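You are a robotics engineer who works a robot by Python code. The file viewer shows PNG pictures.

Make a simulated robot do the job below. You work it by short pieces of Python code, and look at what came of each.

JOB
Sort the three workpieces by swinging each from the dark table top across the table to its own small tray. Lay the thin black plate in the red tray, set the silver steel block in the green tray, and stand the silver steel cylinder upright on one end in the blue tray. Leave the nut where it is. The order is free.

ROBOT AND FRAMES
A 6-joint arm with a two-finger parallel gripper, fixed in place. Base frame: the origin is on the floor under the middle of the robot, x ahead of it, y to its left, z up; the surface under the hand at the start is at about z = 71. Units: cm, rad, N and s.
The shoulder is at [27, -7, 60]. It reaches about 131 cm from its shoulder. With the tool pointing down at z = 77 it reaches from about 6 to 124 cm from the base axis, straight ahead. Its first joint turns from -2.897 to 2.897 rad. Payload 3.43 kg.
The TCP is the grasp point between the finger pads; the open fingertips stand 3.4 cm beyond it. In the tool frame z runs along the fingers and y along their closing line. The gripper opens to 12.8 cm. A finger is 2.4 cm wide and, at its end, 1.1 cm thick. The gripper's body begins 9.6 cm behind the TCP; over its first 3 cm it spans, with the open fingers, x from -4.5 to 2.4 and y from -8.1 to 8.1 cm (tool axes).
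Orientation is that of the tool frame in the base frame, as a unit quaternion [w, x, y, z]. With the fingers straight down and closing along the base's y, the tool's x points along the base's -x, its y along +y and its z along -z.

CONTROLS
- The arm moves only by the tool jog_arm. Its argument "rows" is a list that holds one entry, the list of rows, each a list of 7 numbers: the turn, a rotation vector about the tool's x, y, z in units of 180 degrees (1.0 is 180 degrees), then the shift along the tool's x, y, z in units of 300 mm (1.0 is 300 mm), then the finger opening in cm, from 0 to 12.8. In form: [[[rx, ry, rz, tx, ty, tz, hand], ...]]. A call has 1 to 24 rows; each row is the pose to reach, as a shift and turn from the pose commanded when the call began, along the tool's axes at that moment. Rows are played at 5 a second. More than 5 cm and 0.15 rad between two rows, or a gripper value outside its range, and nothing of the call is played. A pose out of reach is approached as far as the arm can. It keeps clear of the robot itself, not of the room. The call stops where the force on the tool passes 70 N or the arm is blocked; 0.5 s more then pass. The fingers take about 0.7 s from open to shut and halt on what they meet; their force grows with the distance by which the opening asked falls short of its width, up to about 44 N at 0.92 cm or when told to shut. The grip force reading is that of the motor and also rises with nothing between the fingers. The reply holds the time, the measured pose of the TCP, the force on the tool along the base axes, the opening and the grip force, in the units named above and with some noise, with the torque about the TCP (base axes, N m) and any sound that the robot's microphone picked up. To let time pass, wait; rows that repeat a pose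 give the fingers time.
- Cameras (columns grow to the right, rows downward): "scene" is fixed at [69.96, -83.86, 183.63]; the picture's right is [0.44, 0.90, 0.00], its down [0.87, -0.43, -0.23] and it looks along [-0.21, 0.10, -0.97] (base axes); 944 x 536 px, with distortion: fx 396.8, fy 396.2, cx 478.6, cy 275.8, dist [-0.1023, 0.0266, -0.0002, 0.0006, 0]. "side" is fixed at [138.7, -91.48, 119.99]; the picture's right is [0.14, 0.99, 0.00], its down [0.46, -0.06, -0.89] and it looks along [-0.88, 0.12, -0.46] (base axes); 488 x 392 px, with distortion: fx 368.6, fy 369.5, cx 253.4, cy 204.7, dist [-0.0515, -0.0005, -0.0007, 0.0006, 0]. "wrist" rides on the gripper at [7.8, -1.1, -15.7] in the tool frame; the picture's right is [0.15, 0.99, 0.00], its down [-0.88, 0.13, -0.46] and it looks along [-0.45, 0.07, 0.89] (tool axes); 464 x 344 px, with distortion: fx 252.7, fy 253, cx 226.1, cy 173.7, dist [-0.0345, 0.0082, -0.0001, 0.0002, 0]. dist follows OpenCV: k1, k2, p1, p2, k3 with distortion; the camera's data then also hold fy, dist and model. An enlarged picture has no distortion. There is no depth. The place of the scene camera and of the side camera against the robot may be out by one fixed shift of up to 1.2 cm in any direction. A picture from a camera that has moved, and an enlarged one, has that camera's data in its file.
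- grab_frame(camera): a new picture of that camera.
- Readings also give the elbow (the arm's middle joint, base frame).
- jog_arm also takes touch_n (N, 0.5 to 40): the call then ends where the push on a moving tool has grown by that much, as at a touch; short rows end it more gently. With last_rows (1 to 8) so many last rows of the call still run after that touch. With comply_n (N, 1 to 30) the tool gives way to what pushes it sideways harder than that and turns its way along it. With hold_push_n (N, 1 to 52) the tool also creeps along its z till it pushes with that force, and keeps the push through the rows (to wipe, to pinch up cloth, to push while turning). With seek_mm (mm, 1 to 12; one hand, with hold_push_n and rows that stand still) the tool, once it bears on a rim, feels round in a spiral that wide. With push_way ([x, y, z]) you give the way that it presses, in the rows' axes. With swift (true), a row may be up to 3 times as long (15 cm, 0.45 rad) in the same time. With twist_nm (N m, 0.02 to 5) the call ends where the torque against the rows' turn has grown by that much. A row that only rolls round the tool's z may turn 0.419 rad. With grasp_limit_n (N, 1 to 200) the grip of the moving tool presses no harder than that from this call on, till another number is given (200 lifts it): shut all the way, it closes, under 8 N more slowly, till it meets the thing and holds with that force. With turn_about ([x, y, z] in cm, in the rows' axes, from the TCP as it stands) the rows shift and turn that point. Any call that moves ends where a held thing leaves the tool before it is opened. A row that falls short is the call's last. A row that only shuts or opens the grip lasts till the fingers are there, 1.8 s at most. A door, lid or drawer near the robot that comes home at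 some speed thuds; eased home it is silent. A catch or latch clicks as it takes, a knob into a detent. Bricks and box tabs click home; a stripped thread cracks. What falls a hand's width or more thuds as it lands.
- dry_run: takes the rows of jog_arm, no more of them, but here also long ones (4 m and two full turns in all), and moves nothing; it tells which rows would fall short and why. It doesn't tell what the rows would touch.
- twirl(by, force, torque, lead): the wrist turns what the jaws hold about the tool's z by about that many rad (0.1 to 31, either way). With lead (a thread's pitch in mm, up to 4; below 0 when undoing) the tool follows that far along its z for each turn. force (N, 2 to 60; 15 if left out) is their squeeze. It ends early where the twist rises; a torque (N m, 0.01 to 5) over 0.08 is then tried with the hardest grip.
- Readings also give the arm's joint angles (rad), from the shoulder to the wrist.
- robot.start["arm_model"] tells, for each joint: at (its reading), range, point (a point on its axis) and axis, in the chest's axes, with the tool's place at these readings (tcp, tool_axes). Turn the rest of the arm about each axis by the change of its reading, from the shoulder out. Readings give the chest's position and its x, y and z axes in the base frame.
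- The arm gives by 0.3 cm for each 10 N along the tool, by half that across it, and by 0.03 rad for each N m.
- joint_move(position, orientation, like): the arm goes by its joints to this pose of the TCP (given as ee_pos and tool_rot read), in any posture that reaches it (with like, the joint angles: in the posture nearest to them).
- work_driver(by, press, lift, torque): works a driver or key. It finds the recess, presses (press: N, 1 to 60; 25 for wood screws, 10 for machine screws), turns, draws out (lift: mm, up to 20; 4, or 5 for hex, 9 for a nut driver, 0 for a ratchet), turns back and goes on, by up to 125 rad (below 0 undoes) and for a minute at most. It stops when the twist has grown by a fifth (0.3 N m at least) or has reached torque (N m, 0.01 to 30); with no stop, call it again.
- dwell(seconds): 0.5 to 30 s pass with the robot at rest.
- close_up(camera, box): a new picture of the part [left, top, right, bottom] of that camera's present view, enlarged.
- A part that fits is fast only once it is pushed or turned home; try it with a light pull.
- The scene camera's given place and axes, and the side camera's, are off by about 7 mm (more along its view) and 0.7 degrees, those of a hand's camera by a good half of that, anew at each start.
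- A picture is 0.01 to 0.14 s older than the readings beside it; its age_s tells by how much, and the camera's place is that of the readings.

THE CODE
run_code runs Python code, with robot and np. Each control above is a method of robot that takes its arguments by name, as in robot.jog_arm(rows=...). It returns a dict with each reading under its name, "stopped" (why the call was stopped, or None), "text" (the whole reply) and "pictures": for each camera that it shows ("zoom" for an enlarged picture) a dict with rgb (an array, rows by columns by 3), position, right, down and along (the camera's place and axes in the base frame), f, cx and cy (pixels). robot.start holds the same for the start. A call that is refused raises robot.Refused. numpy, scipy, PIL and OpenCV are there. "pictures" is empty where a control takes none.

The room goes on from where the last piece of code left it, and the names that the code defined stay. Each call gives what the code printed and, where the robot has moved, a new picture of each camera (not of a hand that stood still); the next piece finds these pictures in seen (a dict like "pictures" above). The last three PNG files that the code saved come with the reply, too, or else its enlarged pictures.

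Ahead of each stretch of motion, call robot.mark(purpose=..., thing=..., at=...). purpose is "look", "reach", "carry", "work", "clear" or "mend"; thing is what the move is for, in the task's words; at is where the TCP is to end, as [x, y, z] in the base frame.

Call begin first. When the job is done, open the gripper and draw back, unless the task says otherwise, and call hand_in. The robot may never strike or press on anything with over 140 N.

Request:
begin()

```text
The code runs in /workdir/runs/start0.
time: 0.0
ee_pos: [44.61, -55.96, 99.36]
tool_rot: [-0.001, 0.0, 1.0, 0.001]
force: [-0.6, 0.0, 0.8]
wrist_torque: [0.02, 0.02, 0.0]
gripper_width: 12.79
finger_force: 0.1
joint angles: [1.227, -0.019, 0.0, 1.527, 0.0, 1.632, -1.227]
elbow: [28.12, -10.24, 117.26]
chest position: [27.1, -0.14, 59.89]
chest axes: [[1.0, 0.0002, -0.0012], [-0.0002, 1.0, 0.0017], [0.0012, -0.0017, 1.0]]
at 0 s; pictures: scene, wrist, side
```

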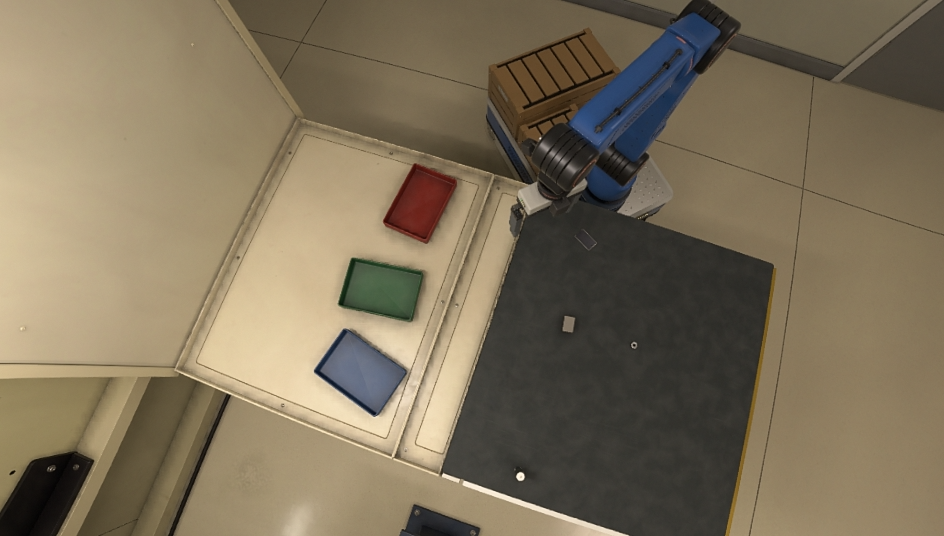

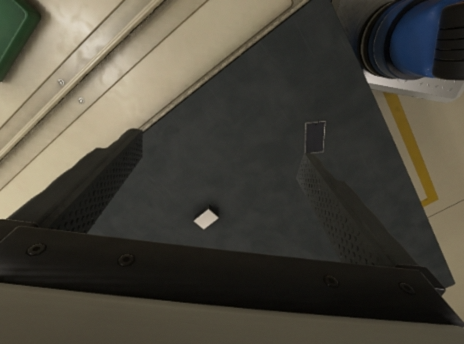

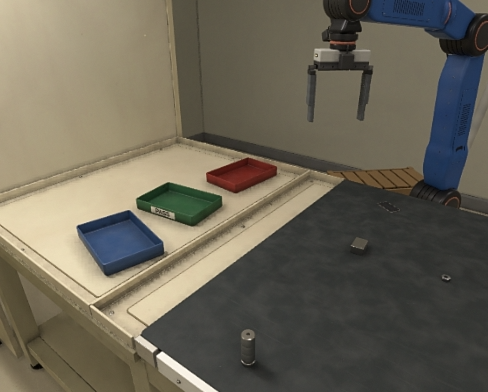

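```python
import numpy as np, cv2
from PIL import Image
S=robot.start
print(S.keys())
print(S['text'])
print(S['arm_model'])
for k,v in S['pictures'].items():
    print(k,{a:(b if a!='rgb' else b.shape) for a,b in v.items()})
z=robot.close_up(camera='scene',box=[540,200,660,360])
print(z['text'])
print({a:(b if a!='rgb' else b.shape) for a,b in z['pictures']['zoom'].items()})
```

```text
dict_keys(['stopped', 'text', 'time', 'ee_pos', 'tool_rot', 'force', 'wrist_torque', 'gripper_width', 'finger_force', 'joint angles', 'elbow', 'chest position', 'chest axes', 'pictures', 'arm_model'])
time: 0.0
ee_pos: [44.61, -55.96, 99.36]
tool_rot: [-0.001, 0.0, 1.0, 0.001]
force: [-0.6, 0.0, 0.8]
wrist_torque: [0.02, 0.02, 0.0]
gripper_width: 12.79
finger_force: 0.1
joint angles: [1.227, -0.019, 0.0, 1.527, 0.0, 1.632, -1.227]
elbow: [28.12, -10.24, 117.26]
chest position: [27.1, -0.14, 59.89]
chest axes: [[1.0, 0.0002, -0.0012], [-0.0002, 1.0, 0.0017], [0.0012, -0.0017, 1.0]]
{'at': [1.22644, -0.01833, 0.0, 1.52734, 0.0, 1.63171, -1.22662], 'range': [[-2.86234, 2.86234], [-1.46608, 2.05949], [0.0, 0.0], [0.03491, 2.56563], [-2.86234, 2.86234], [-2.00713, 2.00713], [-3.00197, 3.00197]], 'point': [[-0.05, -6.92, -16.33], [-0.07, -6.9, 0.17], [-0.2, -6.57, 17.33], [1.01, -10.03, 57.49], [6.17, -24.42, 62.96], [17.34, -55.57, 65.08], [17.35, -55.58, 58.08]], 'axis': [[0.0012, -0.0017, -1.0], [0.9413, 0.3376, 0.0006], [0.0, 0.0, 0.0], [0.9413, 0.3376, 0.0006], [0.3369, -0.9394, 0.0638], [0.9413, 0.3376, 0.0005], [0.0015, -0.0025, -1.0]], 'slides': [False, False, False, False, False, False, False], 'tcp': [17.38, -55.63, 39.98], 'tool_axes': [[-1.0, -0.0001, -0.0015], [-0.0001, 1.0, -0.0025], [0.0015, -0.0025, -1.0]]}
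scene {'position': array([ 69.96, -83.86, 183.63]), 'right': array([0.4424, 0.8968, 0.    ]), 'down': array([ 0.8723, -0.4303, -0.2325]), 'along': array([-0.2085,  0.1029, -0.9726]), 'f': 396.8, 'cx': 478.6, 'cy': 275.8, 'fy': 396.2, 'dist': array([-0.1023,  0.0266, -0.0002,  0.0006,  0.    ]), 'model': 'radial', 'age_s': 0.08, 'rgb': (536, 944, 3)}
wrist {'position': array([ 36.91, -57.16, 115.12]), 'right': array([-0.1471,  0.9891,  0.0011]), 'down': array([0.8805, 0.1305, 0.4556]), 'along': array([ 0.4505,  0.0681, -0.8902]), 'f': 252.7, 'cx': 226.1, 'cy': 173.7, 'fy': 253.0, 'dist': array([-0.0345,  0.0082, -0.0001,  0.0002,  0.    ]), 'model': 'radial', 'age_s': 0.034, 'rgb': (344, 464, 3)}
side {'position': array([138.7 , -91.48, 119.99]), 'right': array([0.1363, 0.9907, 0.    ]), 'down': array([ 0.455 , -0.0626, -0.8883]), 'along': array([-0.88  ,  0.1211, -0.4593]), 'f': 368.6, 'cx': 253.4, 'cy': 204.7, 'fy': 369.5, 'dist': array([-0.0515, -0.0005, -0.0007,  0.0006,  0.    ]), 'model': 'radial', 'age_s': 0.125, 'rgb': (392, 488, 3)}
3.26 times; it has an f, cx and cy of its own
{'position': array([ 69.96, -83.86, 183.63]), 'right': array([0.4424, 0.8968, 0.    ]), 'down': array([ 0.8723, -0.4303, -0.2325]), 'along': array([-0.2085,  0.1029, -0.9726]), 'f': 1294.7, 'cx': 68.2, 'cy': 253.6, 'age_s': 0.08, 'rgb': (536, 944, 3)}
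at 0 s; pictures: 002_zoom.png
```

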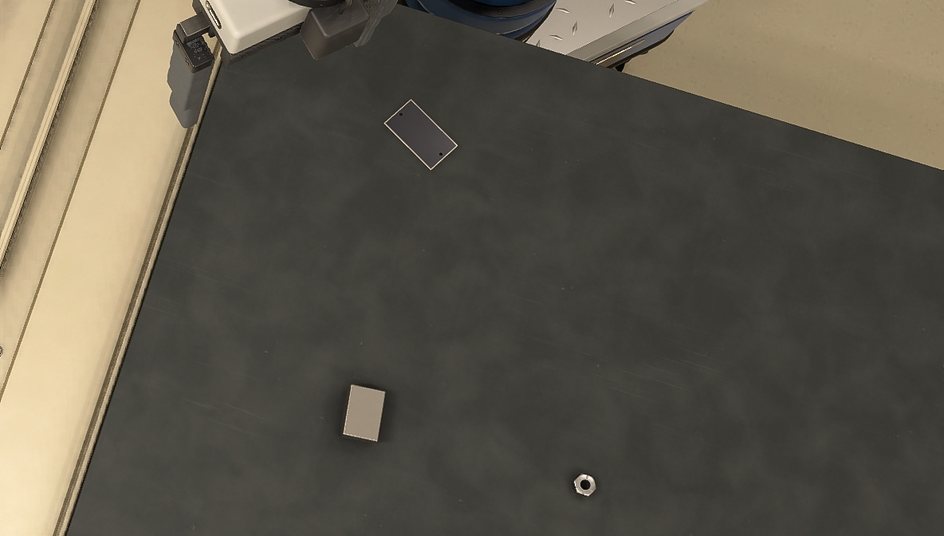

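```python
Z={}
def zoom(name,cam,cx,cy,w,h=None,save=True):
    h=h or w*0.6
    r=robot.close_up(camera=cam,box=[int(cx-w/2),int(cy-h/2),int(cx+w/2),int(cy+h/2)])
    p=r['pictures']['zoom']; Z[name]=p
    print(name,r['text'],p['f'],p['cx'],p['cy'],p['rgb'].shape)
    return p
zoom('sc_plate','scene',586,240,100,56)
zoom('si_plate','side',389,207,60,48)
zoom('w_plate','wrist',315,137,76,56)
```

```text
sc_plate 9.19 times; it has an f, cx and cy of its own 3646.8 -529.0 602.7 (536, 944, 3)
si_plate 7.97 times; it has an f, cx and cy of its own 2935.9 -844.5 176.8 (392, 488, 3)
w_plate 6.01 times; it has an f, cx and cy of its own 1517.8 -306.2 396.2 (348, 464, 3)
at 0 s; pictures: 003_zoom.png, 004_zoom.png, 005_zoom.png
```

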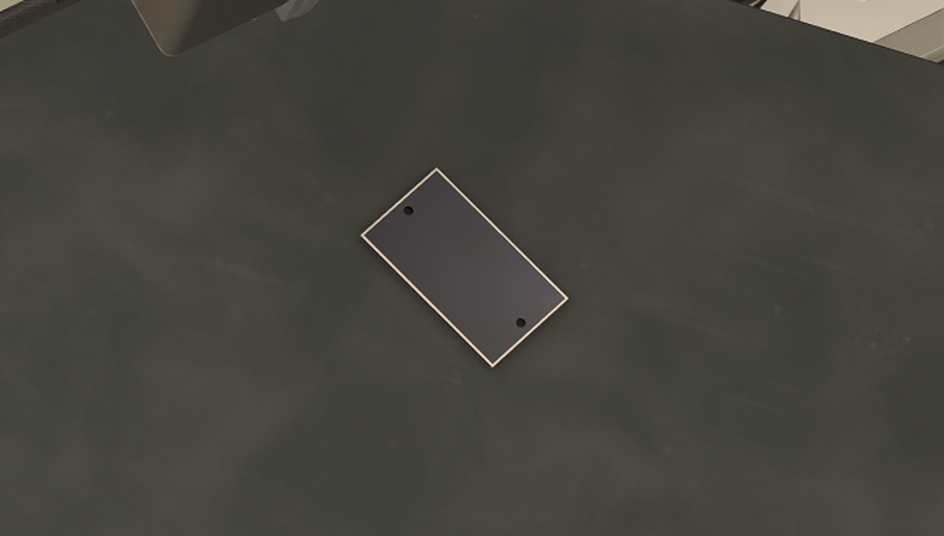

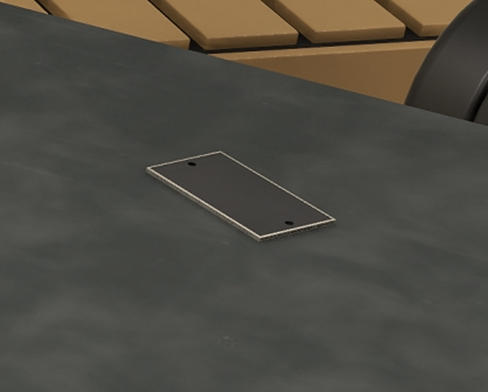

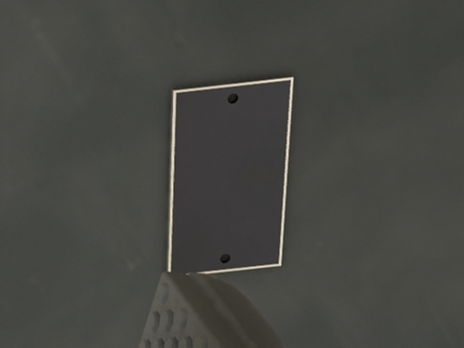

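```python
zoom('sc_block','scene',569,324,100,56)
zoom('si_block','side',359,245,60,48)
zoom('w_block','wrist',206,217,76,56)
```

```text
sc_block 9.24 times; it has an f, cx and cy of its own 3666.5 -374.1 -184.3 (536, 944, 3)
si_block 8.01 times; it has an f, cx and cy of its own 2952.9 -607.1 -128.5 (392, 488, 3)
w_block 6.07 times; it has an f, cx and cy of its own 1534.9 354.7 -90.1 (348, 464, 3)
at 0 s; pictures: 006_zoom.png, 007_zoom.png, 008_zoom.png
```

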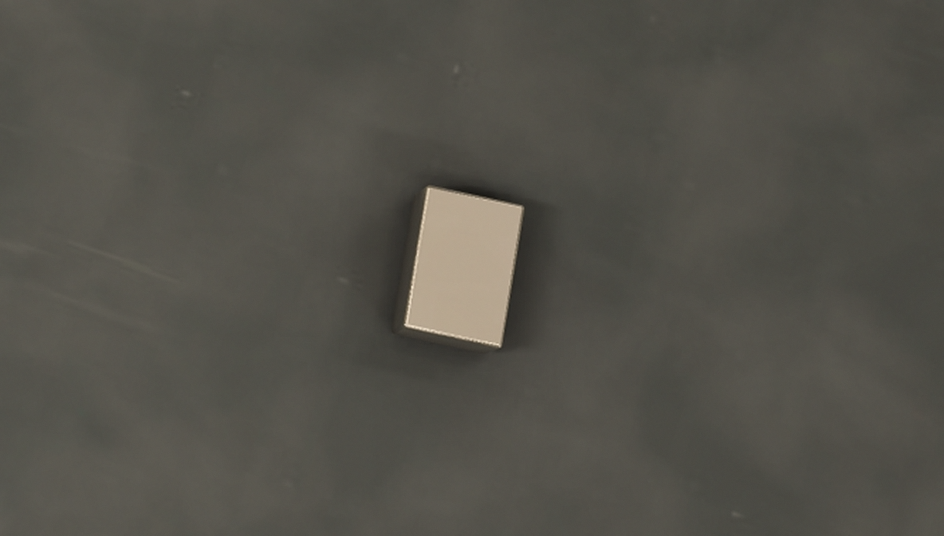

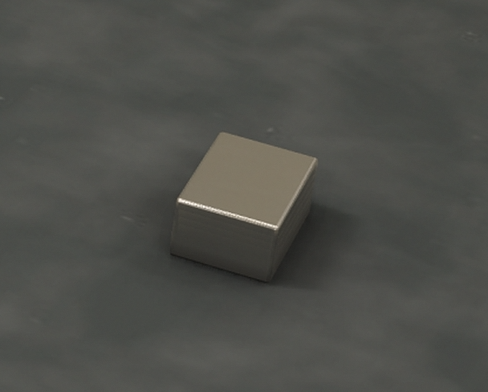

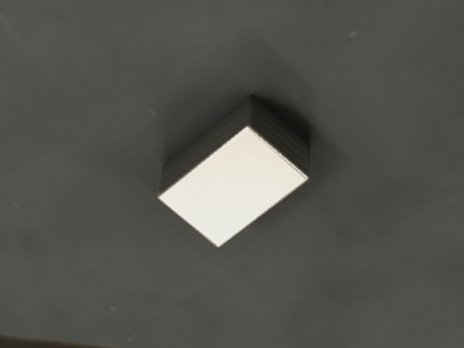

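```python
zoom('sc_cyl','scene',520,474,100,56)
zoom('si_cyl','side',248,347,70,56)
zoom('si_nut','side',446,278,60,48)
```

```text
sc_cyl 8.70 times; it has an f, cx and cy of its own 3451.7 98.6 -1511.6 (536, 944, 3)
si_cyl 6.81 times; it has an f, cx and cy of its own 2511.4 281.6 -781.1 (392, 488, 3)
si_nut 7.69 times; it has an f, cx and cy of its own 2834.3 -1263.4 -378.1 (392, 488, 3)
at 0 s; pictures: 009_zoom.png, 010_zoom.png, 011_zoom.png
```

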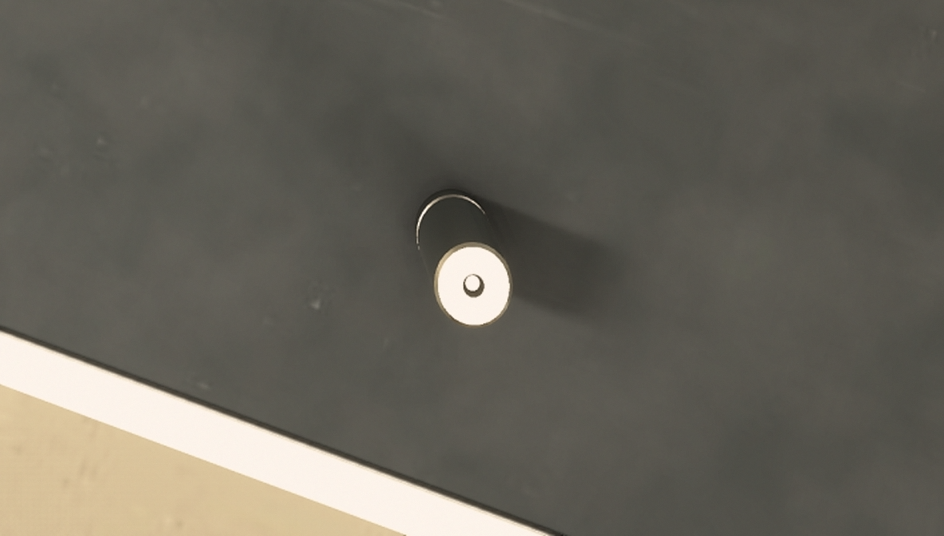

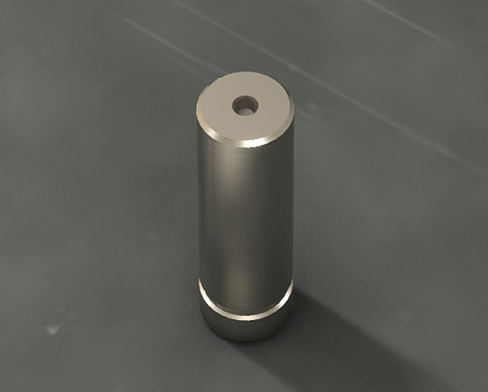

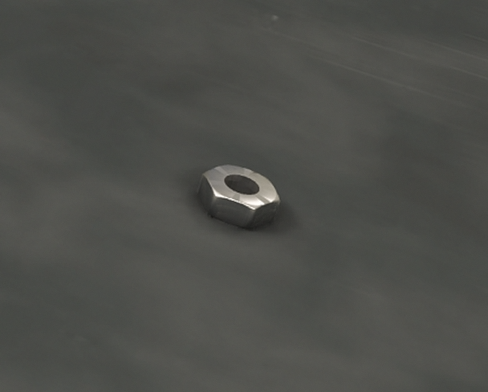

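```python
zoom('sc_trays1','scene',410,240,300,170)
zoom('sc_trays2','scene',390,340,300,170)
zoom('si_trays','side',180,215,220,176)
```

```text
sc_trays1 3.03 times; it has an f, cx and cy of its own 1201.9 692.0 381.4 (536, 944, 3)
sc_trays2 2.99 times; it has an f, cx and cy of its own 1188.4 754.6 64.5 (536, 944, 3)
si_trays 2.18 times; it has an f, cx and cy of its own 804.7 407.7 172.5 (392, 488, 3)
at 0 s; pictures: 012_zoom.png, 013_zoom.png, 014_zoom.png
```

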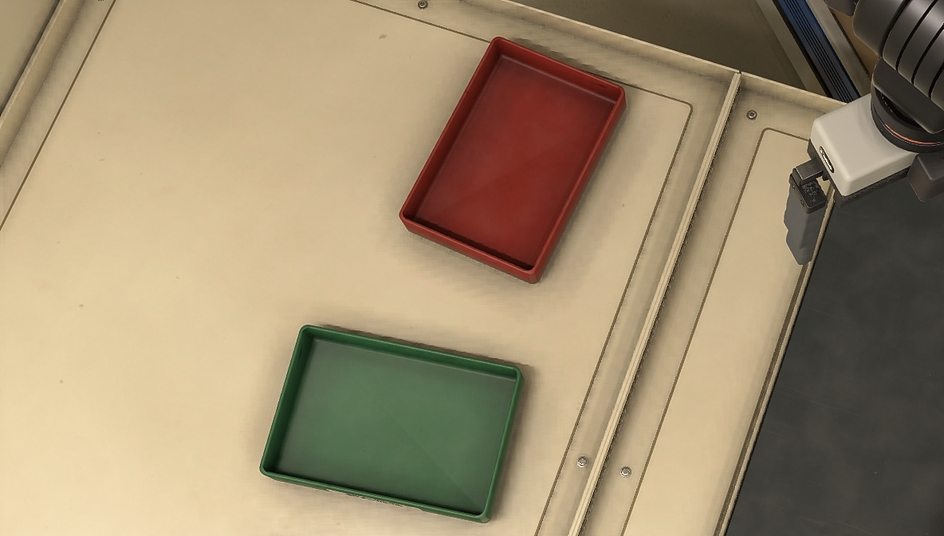

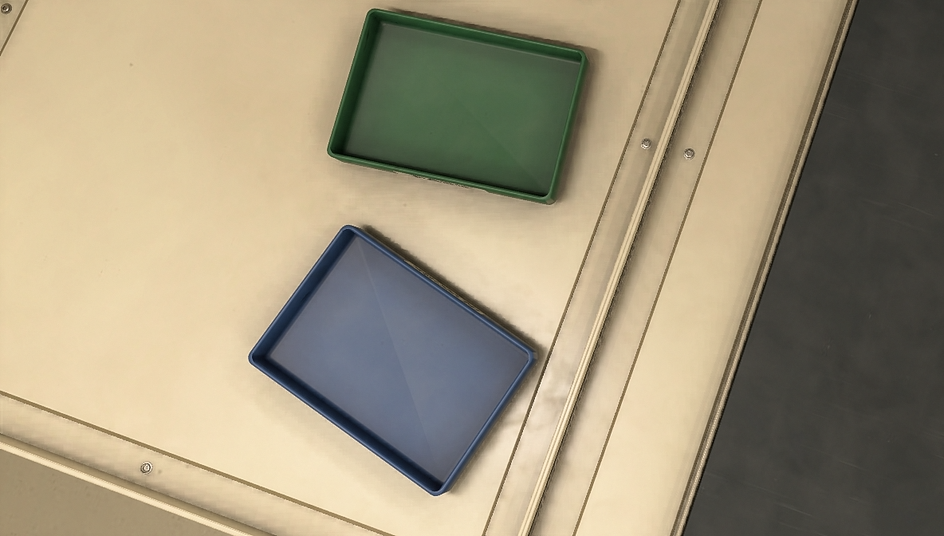

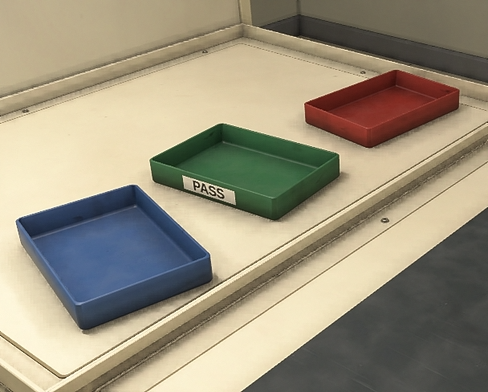

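```python
def ray(p,u,v):
    if 'dist' in p and p.get('dist') is not None:
        K=np.array([[p['f'],0,p['cx']],[0,p.get('fy',p['f']),p['cy']],[0,0,1]])
        x,y=cv2.undistortPoints(np.array([[[u,v]]],float),K,np.array(p['dist'],float))[0,0]
    else:
        x=(u-p['cx'])/p['f']; y=(v-p['cy'])/p.get('fy',p['f'])
    d=np.array(p['along'])+x*np.array(p['right'])+y*np.array(p['down'])
    return np.array(p['position'],float),d/np.linalg.norm(d)
def onz(p,u,v,z):
    o,d=ray(p,u,v); return o+d*(z-o[2])/d[2]
def tri(*obs):
    A=np.zeros((3,3));b=np.zeros(3);R=[ray(*o) for o in obs]
    for o,d in R:
        M=np.eye(3)-np.outer(d,d);A+=M;b+=M@o
    X=np.linalg.solve(A,b)
    return X,[float(np.linalg.norm(np.cross(X-o,d))) for o,d in R]
def proj(p,X):
    d=np.array(X,float)-p['position']; x=d@p['right']/(d@p['along']); y=d@p['down']/(d@p['along'])
    if 'dist' in p:
        k1,k2,p1,p2,k3=p['dist'];r2=x*x+y*y;k=1+k1*r2+k2*r2*r2
        x,y=x*k+2*p1*x*y+p2*(r2+2*x*x),y*k+p1*(r2+2*y*y)+2*p2*x*y
    return np.array([p['cx']+p['f']*x,p['cy']+p.get('fy',p['f'])*y])
np.set_printoptions(precision=2,suppress=True)
pl_sc=[(436.5,168),(568.5,298.5),(492.5,367),(360.5,235.5)]
pl_si=[(221,151.5),(336,219.5),(260,238),(146,168)]
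pl_w=[(294,77),(281.5,265.5),(168,275),(173,90)]
for a,b,c in zip(pl_sc,pl_si,pl_w):
    print('plate',tri((Z['sc_plate'],*a),(Z['si_plate'],*b)),tri((Z['sc_plate'],*a),(Z['w_plate'],*c)),tri((Z['si_plate'],*b),(Z['w_plate'],*c)))
bl_sc=[(427,185),(524.5,206),(501,348),(404,326)]
bl_si=[(221,132),(318,158),(277,229),(177,201)]
bl_w=[(248,125),(309,178),(219,248),(158,197)]
for a,b,c in zip(bl_sc,bl_si,bl_w):
    print('block',tri((Z['sc_block'],*a),(Z['si_block'],*b)),tri((Z['sc_block'],*a),(Z['w_block'],*c)),tri((Z['si_block'],*b),(Z['w_block'],*c)))
print('cyl',tri((Z['sc_cyl'],473.5,285.5),(Z['si_cyl'],245,105.5)))
for nm,sc,a,b in [('red','sc_trays1',[(497,37),(627,87),(535,279),(399,215)],[(396,70),(460,91),(367,130),(304,103)]),
   ('green','sc_trays1',[(303,324),(524,368),(489,519),(260,470)],[(222,123),(340,155),(274,198),(149,160)]),
   ('blue','sc_trays2',[(348,224),(537,355),(438,496),(248,358)],[(135,185),(211,257),(77,305),(16,220)])]:
    for u,v in zip(a,b): print(nm,tri((Z[sc],*u),(Z['si_trays'],*v)))
```

```text
plate (array([ 46.28, -37.46,  70.04]), [0.6691532826698682, 0.6691532826698733]) (array([ 46.45, -36.97,  69.75]), [0.28674853929219407, 0.28674853929219124]) (array([ 46.25, -37.8 ,  70.06]), [0.3639711534590909, 0.3639711534590926])
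plate (array([ 52.1 , -35.87,  70.1 ]), [0.6786809382701927, 0.6786809382701778]) (array([ 52.35, -35.48,  70.02]), [0.3005305744237394, 0.3005305744237485]) (array([ 52.13, -36.27,  70.17]), [0.36812377203539975, 0.3681237720354021])
plate (array([ 53.04, -39.25,  70.09]), [0.6684783767479638, 0.668478376747956]) (array([ 53.25, -38.91,  69.98]), [0.351482675361995, 0.3514826753619951]) (array([ 53.02, -39.66,  70.11]), [0.3092070480902448, 0.30920704809026844])
plate (array([ 47.22, -40.87,  70.05]), [0.674924412748478, 0.6749244127484912]) (array([ 47.39, -40.49,  69.89]), [0.3389505438636466, 0.33895054386364215]) (array([ 47.19, -41.24,  70.04]), [0.3287378281886177, 0.32873782818860336])
block (array([ 67.11, -55.76,  71.99]), [0.5470760796217793, 0.5470760796217771]) (array([ 67.15, -55.83,  72.62]), [0.4534341917980422, 0.45343419179804834]) (array([ 67.28, -56.33,  72.09]), [0.09393714129843984, 0.09393714129844781])
block (array([ 68.97, -53.45,  72.05]), [0.5787697453979751, 0.5787697453979638]) (array([ 69.04, -53.5 ,  72.6 ]), [0.4606922339970536, 0.4606922339970419]) (array([ 69.11, -54.02,  72.14]), [0.12770951398695152, 0.1277095139869543])
block (array([ 72.41, -56.2 ,  72.08]), [0.5601006786735833, 0.5601006786735939]) (array([ 72.45, -56.24,  72.67]), [0.4430835659052912, 0.4430835659053124]) (array([ 72.58, -56.76,  72.19]), [0.12191405623364746, 0.1219140562336519])
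block (array([ 70.55, -58.48,  72.01]), [0.5477009715570235, 0.5477009715570639]) (array([ 70.56, -58.55,  72.68]), [0.45964546194828093, 0.4596454619483026]) (array([ 70.73, -59.06,  72.13]), [0.08184367763352293, 0.08184367763353018])
cyl (array([ 98.57, -86.47,  76.96]), [0.3007794249857717, 0.3007794249857491])
red (array([  3.51, -74.37,  70.19]), [0.6150877958337497, 0.6150877958337292])
red (array([ 14.51, -64.76,  70.  ]), [0.7336359044948201, 0.733635904494833])
red (array([ 29.46, -81.88,  70.51]), [0.6857992756524793, 0.6857992756524841])
red (array([ 17.28, -91.13,  70.36]), [0.5044674942147335, 0.5044674942147501])
green (array([  23.62, -103.85,   70.38]), [0.33494550081714414, 0.3349455008171313])
green (array([ 37.23, -86.5 ,  70.42]), [0.5787110012127892, 0.5787110012127548])
green (array([ 49.25, -95.48,  70.84]), [0.5790954586907295, 0.5790954586907234])
green (array([  35.3 , -112.95,   70.45]), [0.35498220830336746, 0.35498220830337074])
blue (array([  42.61, -113.7 ,   70.47]), [0.3275119212820494, 0.3275119212820332])
blue (array([  61.61, -102.49,   70.73]), [0.3633119530419158, 0.36331195304190456])
blue (array([  68.96, -115.25,   70.91]), [0.2237649218953338, 0.22376492189538535])
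blue (array([  50.06, -126.42,   70.61]), [0.23045450121539526, 0.23045450121541086])
at 0 s; pictures: none, as the robot has not moved
```

```python
zoom('si_grip','side',340,85,110,90)
zoom('sc_grip','scene',545,205,130,74)
r=robot.grab_frame(camera='wrist'); W0=r['pictures']['wrist']
zoom('w_full','wrist',232,172,260,190)
```

```text
si_grip 4.24 times; it has an f, cx and cy of its own 1561.3 -128.0 707.7 (392, 488, 3)
sc_grip 7.04 times; it has an f, cx and cy of its own 2793.9 -3.8 774.2 (536, 944, 3)
w_full 1.76 times; it has an f, cx and cy of its own 445.1 221.3 176.9 (348, 464, 3)
at 0 s; pictures: 015_zoom.png, 016_zoom.png, 018_zoom.png
```

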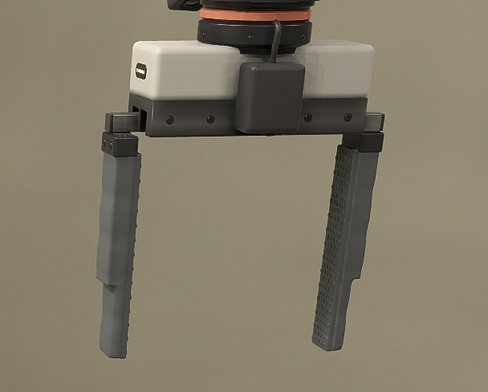

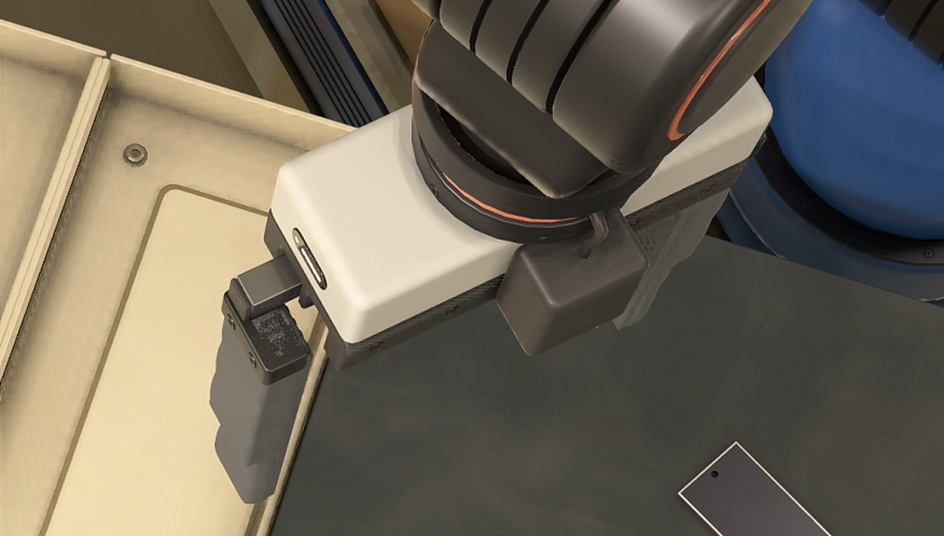

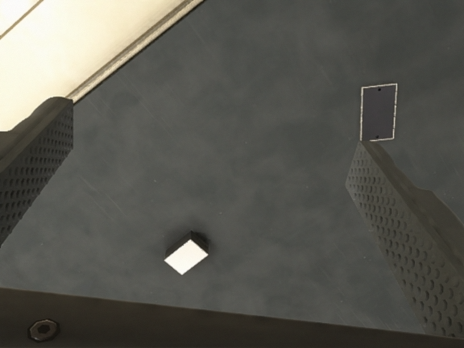

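```python
from scipy.spatial.transform import Rotation as Rot
def Rq(q): return Rot.from_quat([q[1],q[2],q[3],q[0]]).as_matrix()
P0=np.array(S['ee_pos']);R0=Rq(S['tool_rot'])
def tips(P,R,w):
    out={}
    for s in(-1,1):
        for nm,(x,y) in {'in+':(1.2,w/2),'in-':(-1.2,w/2),'out-':(-1.2,w/2+1.1),'out+':(1.2,w/2+1.1)}.items():
            out[(s,nm)]=P+R@np.array([x,s*y,3.4])
    return out
T=tips(P0,R0,12.79)
def overlay(p,pts,fn,scale=2,crop=None):
    im=np.ascontiguousarray(p['rgb']).copy()
    im=cv2.resize(im,None,fx=scale,fy=scale,interpolation=cv2.INTER_CUBIC)
    for X in pts:
        u=(proj(p,X)+0.5)*scale-0.5
        cv2.circle(im,(int(round(u[0])),int(round(u[1]))),2,(255,0,0),-1)
    if crop: im=im[crop[1]*scale:crop[3]*scale,crop[0]*scale:crop[2]*scale]
    Image.fromarray(im).save(fn)
for nm in['si_grip','sc_grip','w_full']:
    print(nm,{k:proj(Z[nm],X).round(1).tolist() for k,X in T.items()})
overlay(Z['si_grip'],T.values(),'a.png',3,(60,250,400,392))
overlay(Z['sc_grip'],T.values(),'b.png',2,(180,260,700,536))
overlay(Z['w_full'],T.values(),'c.png',2)
```

```text
si_grip {(-1, 'in+'): [123.8, 329.7], (-1, 'in-'): [134.6, 339.2], (-1, 'out-'): [117.2, 339.9], (-1, 'out+'): [106.8, 330.3], (1, 'in+'): [317.8, 322.7], (1, 'in-'): [332.6, 331.9], (1, 'out-'): [349.4, 331.3], (1, 'out+'): [334.2, 322.1]}
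sc_grip {(-1, 'in+'): [222.7, 412.7], (-1, 'in-'): [256.0, 474.0], (-1, 'out-'): [226.5, 488.0], (-1, 'out+'): [193.3, 426.5], (1, 'in+'): [559.4, 254.5], (1, 'in-'): [594.0, 314.1], (1, 'out-'): [622.6, 300.5], (1, 'out+'): [587.9, 241.1]}
w_full {(-1, 'in+'): [82.9, 93.2], (-1, 'in-'): [82.5, 142.9], (-1, 'out-'): [58.6, 139.7], (-1, 'out+'): [57.6, 89.6], (1, 'in+'): [363.5, 133.2], (1, 'in-'): [349.0, 178.9], (1, 'out-'): [371.0, 181.9], (1, 'out+'): [386.5, 136.4]}
at 0 s; pictures: a.png, b.png, c.png
```

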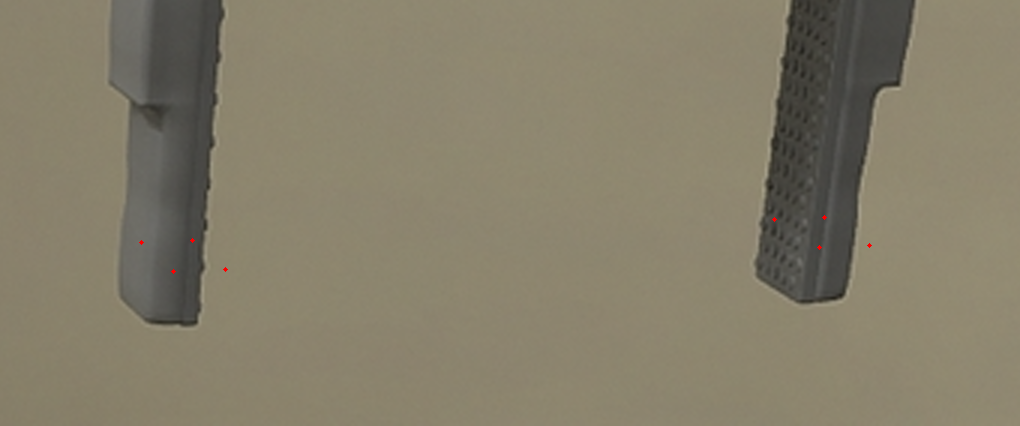

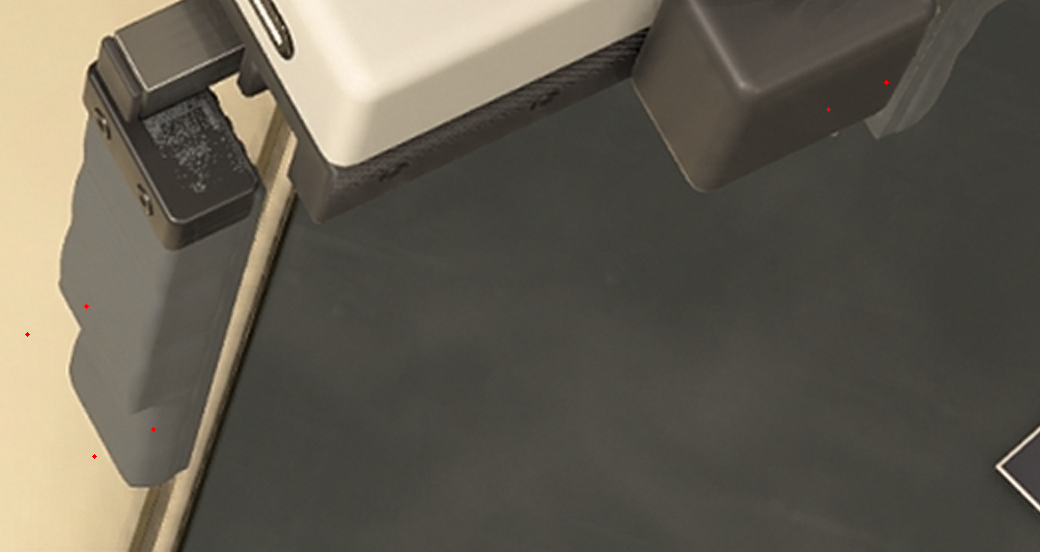

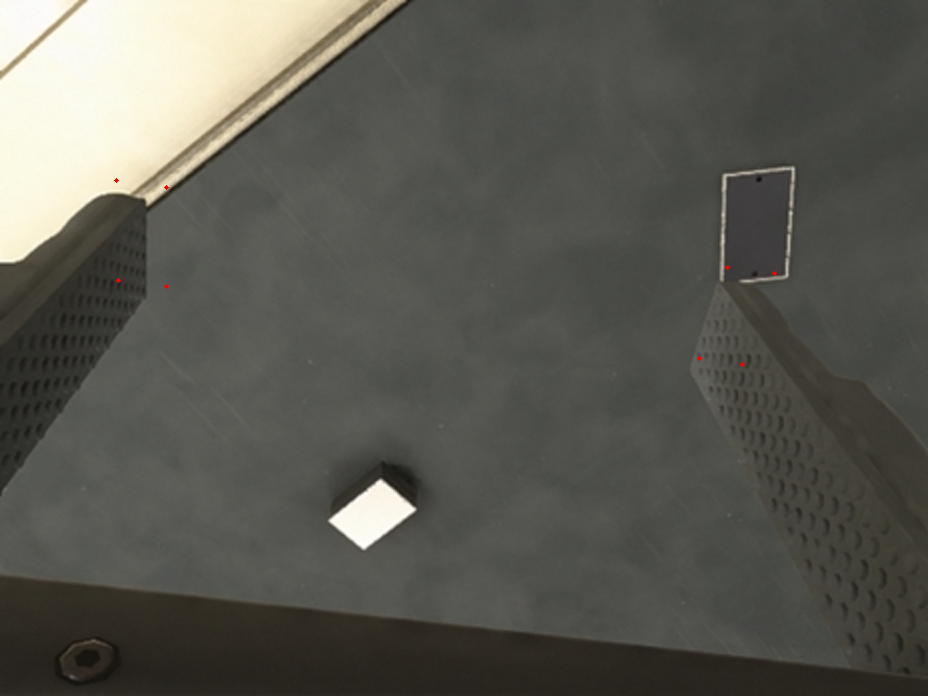

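```python
zoom('w_screws','wrist',65,70,130,98)
zoom('w_r','wrist',400,230,128,150)
zoom('si_screws','side',245,225,80,64)
```

```text
w_screws 3.40 times; it has an f, cx and cy of its own 858.9 792.8 534.7 (348, 464, 3)
w_r 2.26 times; it has an f, cx and cy of its own 569.9 -92.3 43.0 (348, 464, 3)
si_screws 6.09 times; it has an f, cx and cy of its own 2243.8 295.3 72.1 (392, 488, 3)
at 0 s; pictures: 019_zoom.png, 020_zoom.png, 021_zoom.png
```

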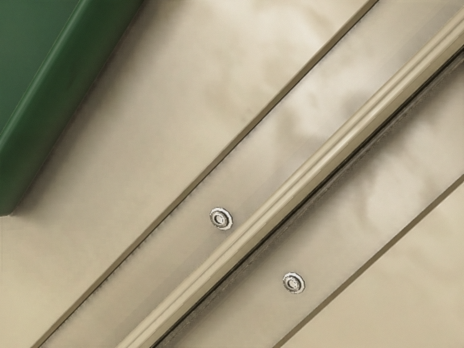

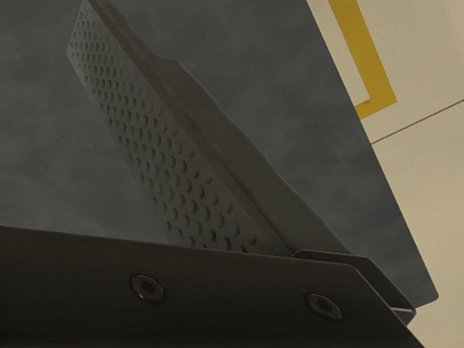

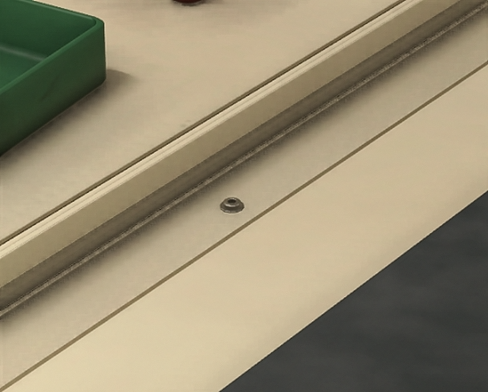

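```python
zoom('sc_nut','scene',634,345,100,56)
zoom('sc_screws','scene',450,304,140,80)
zoom('si_front','side',140,335,140,112)
```

```text
sc_nut 8.91 times; it has an f, cx and cy of its own 3536.3 -946.6 -365.7 (536, 944, 3)
sc_screws 6.63 times; it has an f, cx and cy of its own 2629.0 664.0 79.0 (536, 944, 3)
si_front 3.34 times; it has an f, cx and cy of its own 1232.1 632.5 -248.7 (392, 488, 3)
at 0 s; pictures: 022_zoom.png, 023_zoom.png, 024_zoom.png
```

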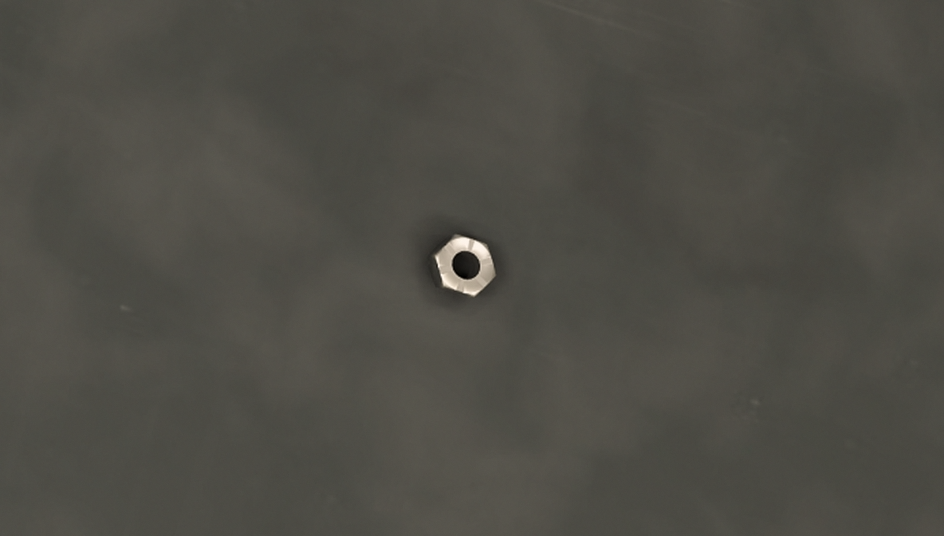

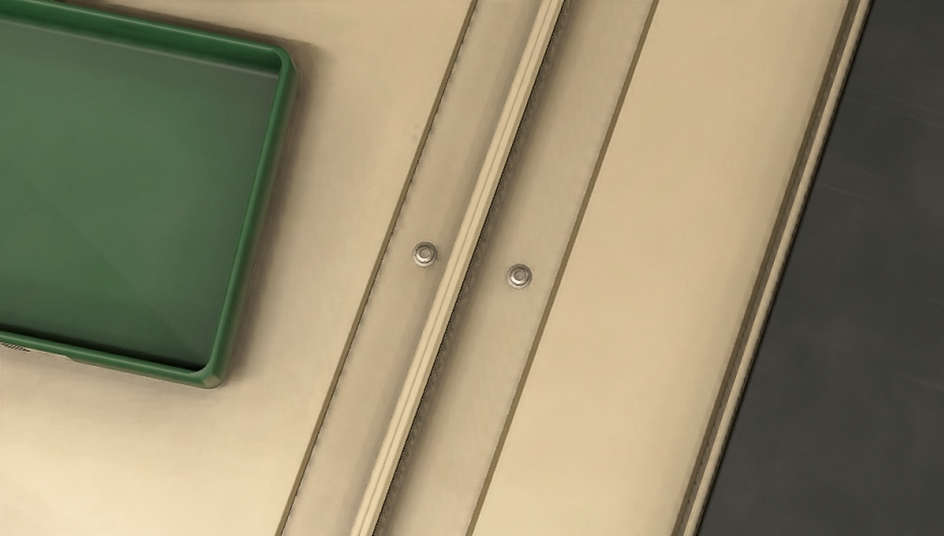

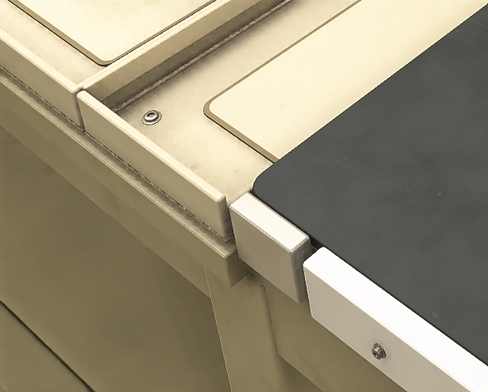

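```python
from scipy.optimize import least_squares
zoom('sc_front','scene',430,460,140,80)
CAM={k:('scene' if k.startswith('sc') else 'side' if k.startswith('si') else 'wrist') for k in Z}
def corr(p,c):
    # c: 6-vector in the camera's own axes (shift cm, rotvec rad)
    A=np.array([p['right'],p['down'],p['along']],float).T
    U,_,Vt=np.linalg.svd(A);A=U@Vt
    q=dict(p); q['position']=np.array(p['position'])+A@c[:3]
    B=A@Rot.from_rotvec(c[3:6]).as_matrix()
    q['right'],q['down'],q['along']=B.T
    return q
OBS={}  # name -> list of (pic,u,v,sigma)
for i in range(4):
    OBS[f'pl{i}']=[('sc_plate',*pl_sc[i],1.5),('si_plate',*pl_si[i],1.5),('w_plate',*pl_w[i],1.5 if i!=2 else 4)]
    OBS[f'bl{i}']=[('sc_block',*bl_sc[i],2),('si_block',*bl_si[i],2),('w_block',*bl_w[i],2)]
OBS['cyl']=[('sc_cyl',473.5,285.5,1.5),('si_cyl',245,105.5,1.5)]
OBS['nut']=[('sc_nut',466,265.5,1.5),('si_nut',241.5,184.5,1.5)]
OBS['s1']=[('sc_screws',425,253,1.5),('w_screws',220.5,219,1.5)]
OBS['s2']=[('sc_screws',519.5,275,1.5),('w_screws',293,283.5,1.5),('si_screws',232,202,1.5)]
TR={'red':('sc_trays1',[(497,37),(627,87),(535,279),(399,215)],[(396,70),(460,91),(367,130),(304,103)]),
   'green':('sc_trays1',[(303,324),(524,368),(489,519),(260,470)],[(222,123),(340,155),(274,198),(149,160)]),
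   'blue':('sc_trays2',[(348,224),(537,355),(438,496),(248,358)],[(135,185),(211,257),(77,305),(16,220)])}
for nm,(sc,a,b) in TR.items():
    for i in range(4): OBS[f'{nm}{i}']=[(sc,*a[i],2.5),('si_trays',*b[i],2)]
FIX=[('si_grip',T[(-1,'in-')],125.7,358,1.5),('si_grip',T[(-1,'out-')],108.8,358,2),('si_grip',T[(-1,'out+')],99.5,349.5,2),
 ('si_grip',T[(1,'in+')],312.3,342,1.5),('si_grip',T[(1,'in-')],327.2,351,1.5),('si_grip',T[(1,'out-')],342.5,350,2),
 ('sc_grip',T[(-1,'in-')],273.5,495,3),('sc_grip',T[(-1,'out-')],245,507,4),('sc_grip',T[(-1,'out+')],213,446,4),('sc_grip',T[(1,'in-')],618,330,4),
 ('w_full',T[(-1,'in+')],73,99,1.5),('w_full',T[(-1,'in-')],73,148.5,1.5),('w_full',T[(1,'in+')],360,140.5,1.5),('w_full',T[(1,'in-')],345.5,185,1.5)]
LEVEL=[([f'pl{i}' for i in range(4)],0.03),([f'bl{i}' for i in range(4)],0.03),(['s1','s2'],0.05),([f'{n}{i}' for n in TR for i in range(4)],0.1)]
def BA(verbose=True):
    names=list(OBS)
    X0=np.array([tri(*[(Z[o[0]],o[1],o[2]) for o in OBS[n]])[0] for n in names])
    ci={'scene':0,'side':1,'wrist':2}
    def res(x):
        C=x[:18].reshape(3,6);X=dict(zip(names,x[18:].reshape(-1,3)))
        cz={k:corr(Z[k],C[ci[CAM[k]]]) for k in set([o[0] for n in names for o in OBS[n]]+[f[0] for f in FIX])}
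        r=[]
        for n in names:
            for k,u,v,s in OBS[n]: r+=list((proj(cz[k],X[n])-(u,v))/s)
        for k,P,u,v,s in FIX: r+=list((proj(cz[k],P)-(u,v))/s)
        for g,s in LEVEL:
            zz=np.array([X[n][2] for n in g]); r+=list((zz-zz.mean())/s)
        for i in(0,1): r+=list(C[i]/[.7,.7,.9,.008,.008,.008])
        r+=list(C[2]/[.25,.25,.35,.005,.005,.005])
        return np.array(r)
    sol=least_squares(res,np.r_[np.zeros(18),X0.ravel()],x_scale='jac')
    cov=np.linalg.inv(sol.jac.T@sol.jac);sd=np.sqrt(np.diag(cov))
    C=sol.x[:18].reshape(3,6);X=dict(zip(names,sol.x[18:].reshape(-1,3)))
    if verbose:
        print('rms',np.sqrt(np.mean(sol.fun**2)),'max',abs(sol.fun).max())
        for i,k in enumerate(ci): print(k,C[i,:3],np.degrees(C[i,3:]),sd[6*i:6*i+3],np.degrees(sd[6*i+3:6*i+6]))
        for j,n in enumerate(names): print(n,X[n],sd[18+3*j:21+3*j])
    return dict(zip(ci,C)),X
CC,X=BA()
```

```text
sc_front 6.11 times; it has an f, cx and cy of its own 2425.3 782.7 -895.5 (536, 944, 3)
rms 0.35639939297039186 max 1.2203506865820508
scene [-0.09 -0.49  1.1 ] [ 0.17 -0.27  0.08] [0.3  0.33 0.35] [0.19 0.18 0.16]
side [ 0.03 -0.81  1.06] [0.33 0.33 0.04] [0.28 0.3  0.39] [0.17 0.16 0.16]
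wrist [ 0.21 -0.25  0.31] [ 0.16  0.24 -0.14] [0.08 0.08 0.08] [0.18 0.18 0.16]
pl0 [ 45.72 -37.77  71.24] [0.1  0.11 0.13]
bl0 [ 66.12 -55.83  72.96] [0.12 0.1  0.13]
pl1 [ 51.44 -36.21  71.24] [0.11 0.11 0.13]
bl1 [ 67.95 -53.55  72.96] [0.13 0.1  0.13]
pl2 [ 52.34 -39.54  71.23] [0.11 0.11 0.13]
bl2 [ 71.33 -56.25  72.96] [0.13 0.11 0.13]
pl3 [ 46.62 -41.14  71.24] [0.1  0.1  0.13]
bl3 [ 69.49 -58.51  72.96] [0.13 0.1  0.13]
cyl [ 97.   -86.23  77.39] [0.24 0.18 0.18]
nut [ 82.26 -42.04  71.81] [0.17 0.15 0.17]
s1 [ 46.6  -84.78  68.37] [0.13 0.14 0.17]
s2 [ 49.33 -81.47  68.39] [0.13 0.13 0.16]
red0 [  3.66 -74.07  71.78] [0.37 0.27 0.22]
red1 [ 14.64 -64.67  71.77] [0.33 0.25 0.22]
red2 [ 28.99 -81.5   71.78] [0.29 0.23 0.22]
red3 [ 17.05 -90.61  71.78] [0.33 0.26 0.22]
green0 [  23.24 -103.18   71.78] [0.32 0.28 0.22]
green1 [ 36.67 -86.09  71.77] [0.28 0.23 0.22]
green2 [ 48.3  -95.01  71.79] [0.26 0.23 0.22]
green3 [  34.68 -112.17   71.78] [0.31 0.29 0.22]
blue0 [  41.87 -112.93   71.77] [0.3  0.29 0.22]
blue1 [  60.52 -101.96   71.77] [0.26 0.25 0.22]
blue2 [  67.7  -114.63   71.78] [0.28 0.28 0.22]
blue3 [  49.13 -125.54   71.77] [0.31 0.33 0.22]
at 0 s; pictures: 025_zoom.png
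```

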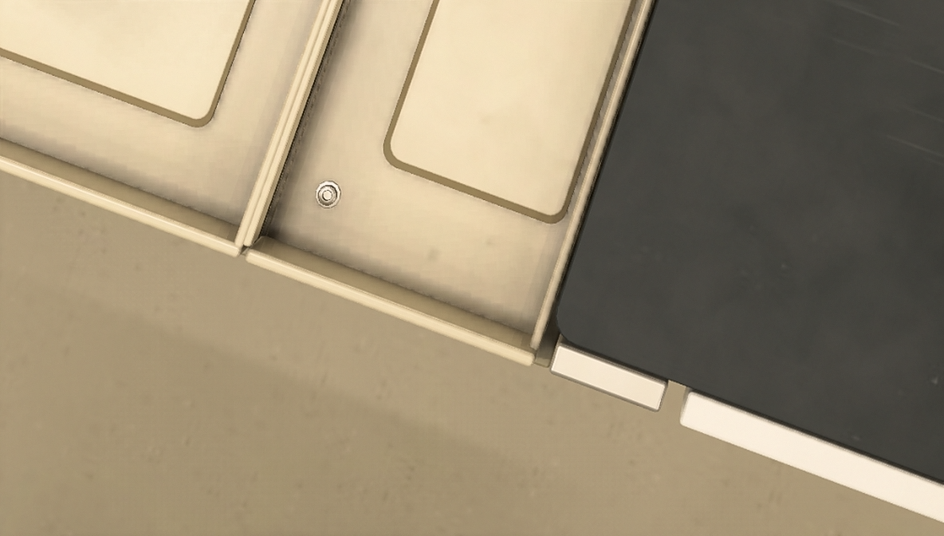

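```python
OBS['s3']=[('sc_front',327.5,195,2),('si_front',152,116,1.5)]
LEVEL[2]=(['s1','s2','s3'],0.05)
CC,X=BA(False)
def cz(k): return corr(Z[k],CC[CAM[k]])
def zbelow(k,P,u,v):
    zs=np.arange(P[2]-10,P[2]+2,0.01)
    e=[np.linalg.norm(proj(cz(k),[P[0],P[1],z])-(u,v)) for z in zs]
    i=np.argmin(e);return round(zs[i],2),round(e[i],1)
for k in X: print(k,X[k])
print('block bottom',zbelow('si_block',X['bl2'],270,282),zbelow('si_block',X['bl3'],170,253),zbelow('w_block',X['bl0'],252,95))
print('plate bottom',zbelow('si_plate',X['pl2'],259.5,242),zbelow('si_plate',X['pl3'],146,172))
d=np.linalg.norm((X['cyl']-cz('si_cyl')['position'])@cz('si_cyl')['along']); print('cyl dia',99*d/Z['si_cyl']['f'])
for n in ['pl','bl','red','green','blue']:
    P=np.array([X[f'{n}{i}'] for i in range(4)]);print(n,P.mean(0),[round(np.linalg.norm(P[i]-P[(i+1)%4]),2) for i in range(4)],[round(np.degrees(np.arctan2(*(P[(i+1)%4]-P[i])[[1,0]])),1) for i in range(4)])
zoom('si_blue','side',120,242,100,80);zoom('si_green','side',180,203,100,80);zoom('si_red','side',241,175,84,66)
for k in ['si_blue','si_green','si_red']: CAM[k]='side'
```

```text
pl0 [ 45.7  -37.76  71.22]
bl0 [ 66.1  -55.83  72.96]
pl1 [ 51.43 -36.2   71.23]
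bl1 [ 67.93 -53.54  72.96]
pl2 [ 52.33 -39.53  71.22]
bl2 [ 71.31 -56.24  72.96]
pl3 [ 46.61 -41.13  71.22]
bl3 [ 69.47 -58.5   72.95]
cyl [ 96.96 -86.22  77.39]
nut [ 82.24 -42.03  71.79]
s1 [ 46.59 -84.76  68.38]
s2 [ 49.32 -81.46  68.39]
red0 [  3.67 -74.06  71.79]
red1 [ 14.64 -64.66  71.77]
red2 [ 29.   -81.48  71.79]
red3 [ 17.06 -90.59  71.79]
green0 [  23.25 -103.16   71.79]
green1 [ 36.67 -86.07  71.78]
green2 [ 48.29 -94.99  71.8 ]
green3 [  34.69 -112.14   71.78]
blue0 [  41.87 -112.91   71.78]
blue1 [  60.5  -101.95   71.78]
blue2 [  67.68 -114.62   71.79]
blue3 [  49.12 -125.51   71.78]
s3 [  79.36 -111.36   68.39]
block bottom (np.float64(71.15), np.float64(1.4)) (np.float64(71.12), np.float64(0.5)) (np.float64(71.2), np.float64(0.2))
plate bottom (np.float64(71.05), np.float64(0.5)) (np.float64(71.06), np.float64(0.5))
cyl dia 2.1986388389355342
pl [ 49.02 -38.65  71.22] [np.float64(5.93), np.float64(3.45), np.float64(5.94), np.float64(3.48)] [np.float64(15.3), np.float64(-74.9), np.float64(-164.4), np.float64(105.1)]
bl [ 68.7  -56.03  72.96] [np.float64(2.93), np.float64(4.32), np.float64(2.91), np.float64(4.31)] [np.float64(51.4), np.float64(-38.6), np.float64(-129.0), np.float64(141.6)]
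red [ 16.09 -77.7   71.79] [np.float64(14.45), np.float64(22.12), np.float64(15.02), np.float64(21.27)] [np.float64(40.6), np.float64(-49.5), np.float64(-142.7), np.float64(129.0)]
green [ 35.73 -99.09  71.79] [np.float64(21.72), np.float64(14.65), np.float64(21.89), np.float64(14.54)] [np.float64(51.8), np.float64(-37.5), np.float64(-128.4), np.float64(141.8)]
blue [  54.79 -113.74   71.78] [np.float64(21.62), np.float64(14.56), np.float64(21.51), np.float64(14.54)] [np.float64(30.5), np.float64(-60.5), np.float64(-149.6), np.float64(119.9)]
si_blue 4.74 times; it has an f, cx and cy of its own 1749.0 885.0 16.0 (392, 488, 3)
si_green 4.84 times; it has an f, cx and cy of its own 1782.6 601.0 203.9 (392, 488, 3)
si_red 5.79 times; it has an f, cx and cy of its own 2136.0 316.2 367.7 (392, 488, 3)
at 0 s; pictures: 026_zoom.png, 027_zoom.png, 028_zoom.png
```

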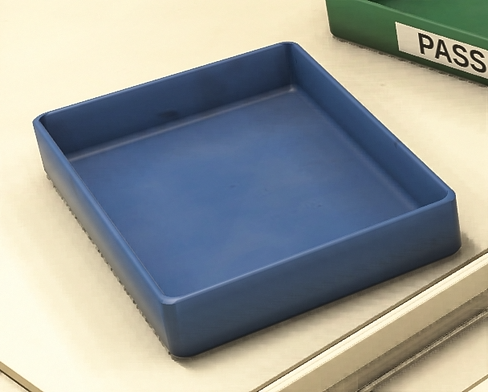

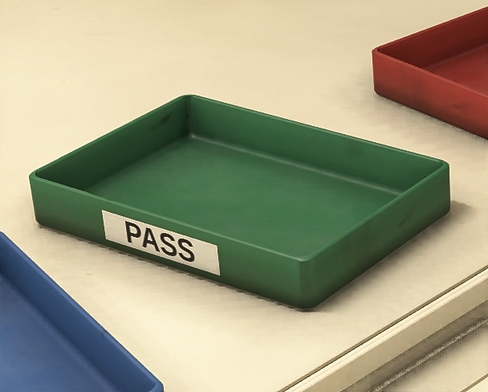

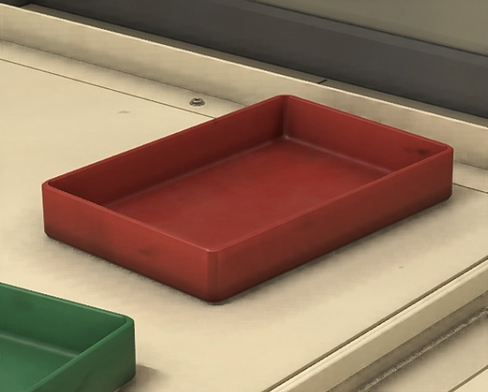

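```python
for k,top,bot in [('si_blue',(167,302),(178,358)),('si_blue',(292,46),(296,90)),('si_green',(190,98),(190,137)),('si_green',(304,262),(305,311)),('si_red',(286,98),(284,139)),('si_red',(214,251),(214,303))]:
    P=onz(cz(k),*top,71.78); print(k,P,zbelow(k,P,*bot))
# cylinder bottom
p=cz('si_cyl');dv=(p['position']-X['cyl'])[:2];dv/=np.linalg.norm(dv)
F=X['cyl']+np.r_[dv*1.0,0];print('cyl bottom',zbelow('si_cyl',F,246,341))
print(Z['si_cyl']['f'], proj(p,F))
import inspect
print([m for m in dir(robot) if not m.startswith('_')])
```

```text
si_blue [  67.47 -114.64   71.78] (np.float64(68.58), np.float64(1.6))
si_blue [  42.33 -112.88   71.78] (np.float64(68.85), np.float64(3.5))
si_green [  23.86 -103.02   71.78] (np.float64(68.91), np.float64(4.4))
si_green [ 48.12 -95.26  71.78] (np.float64(68.61), np.float64(3.1))
si_red [  4.05 -74.11  71.78] (np.float64(68.88), np.float64(2.2))
si_red [ 28.31 -81.33  71.78] (np.float64(68.57), np.float64(1.1))
cyl bottom (np.float64(71.02), np.float64(0.6))
2511.4 [245.21 140.68]
['Refused', 'start']
at 0 s; pictures: none, as the robot has not moved
```

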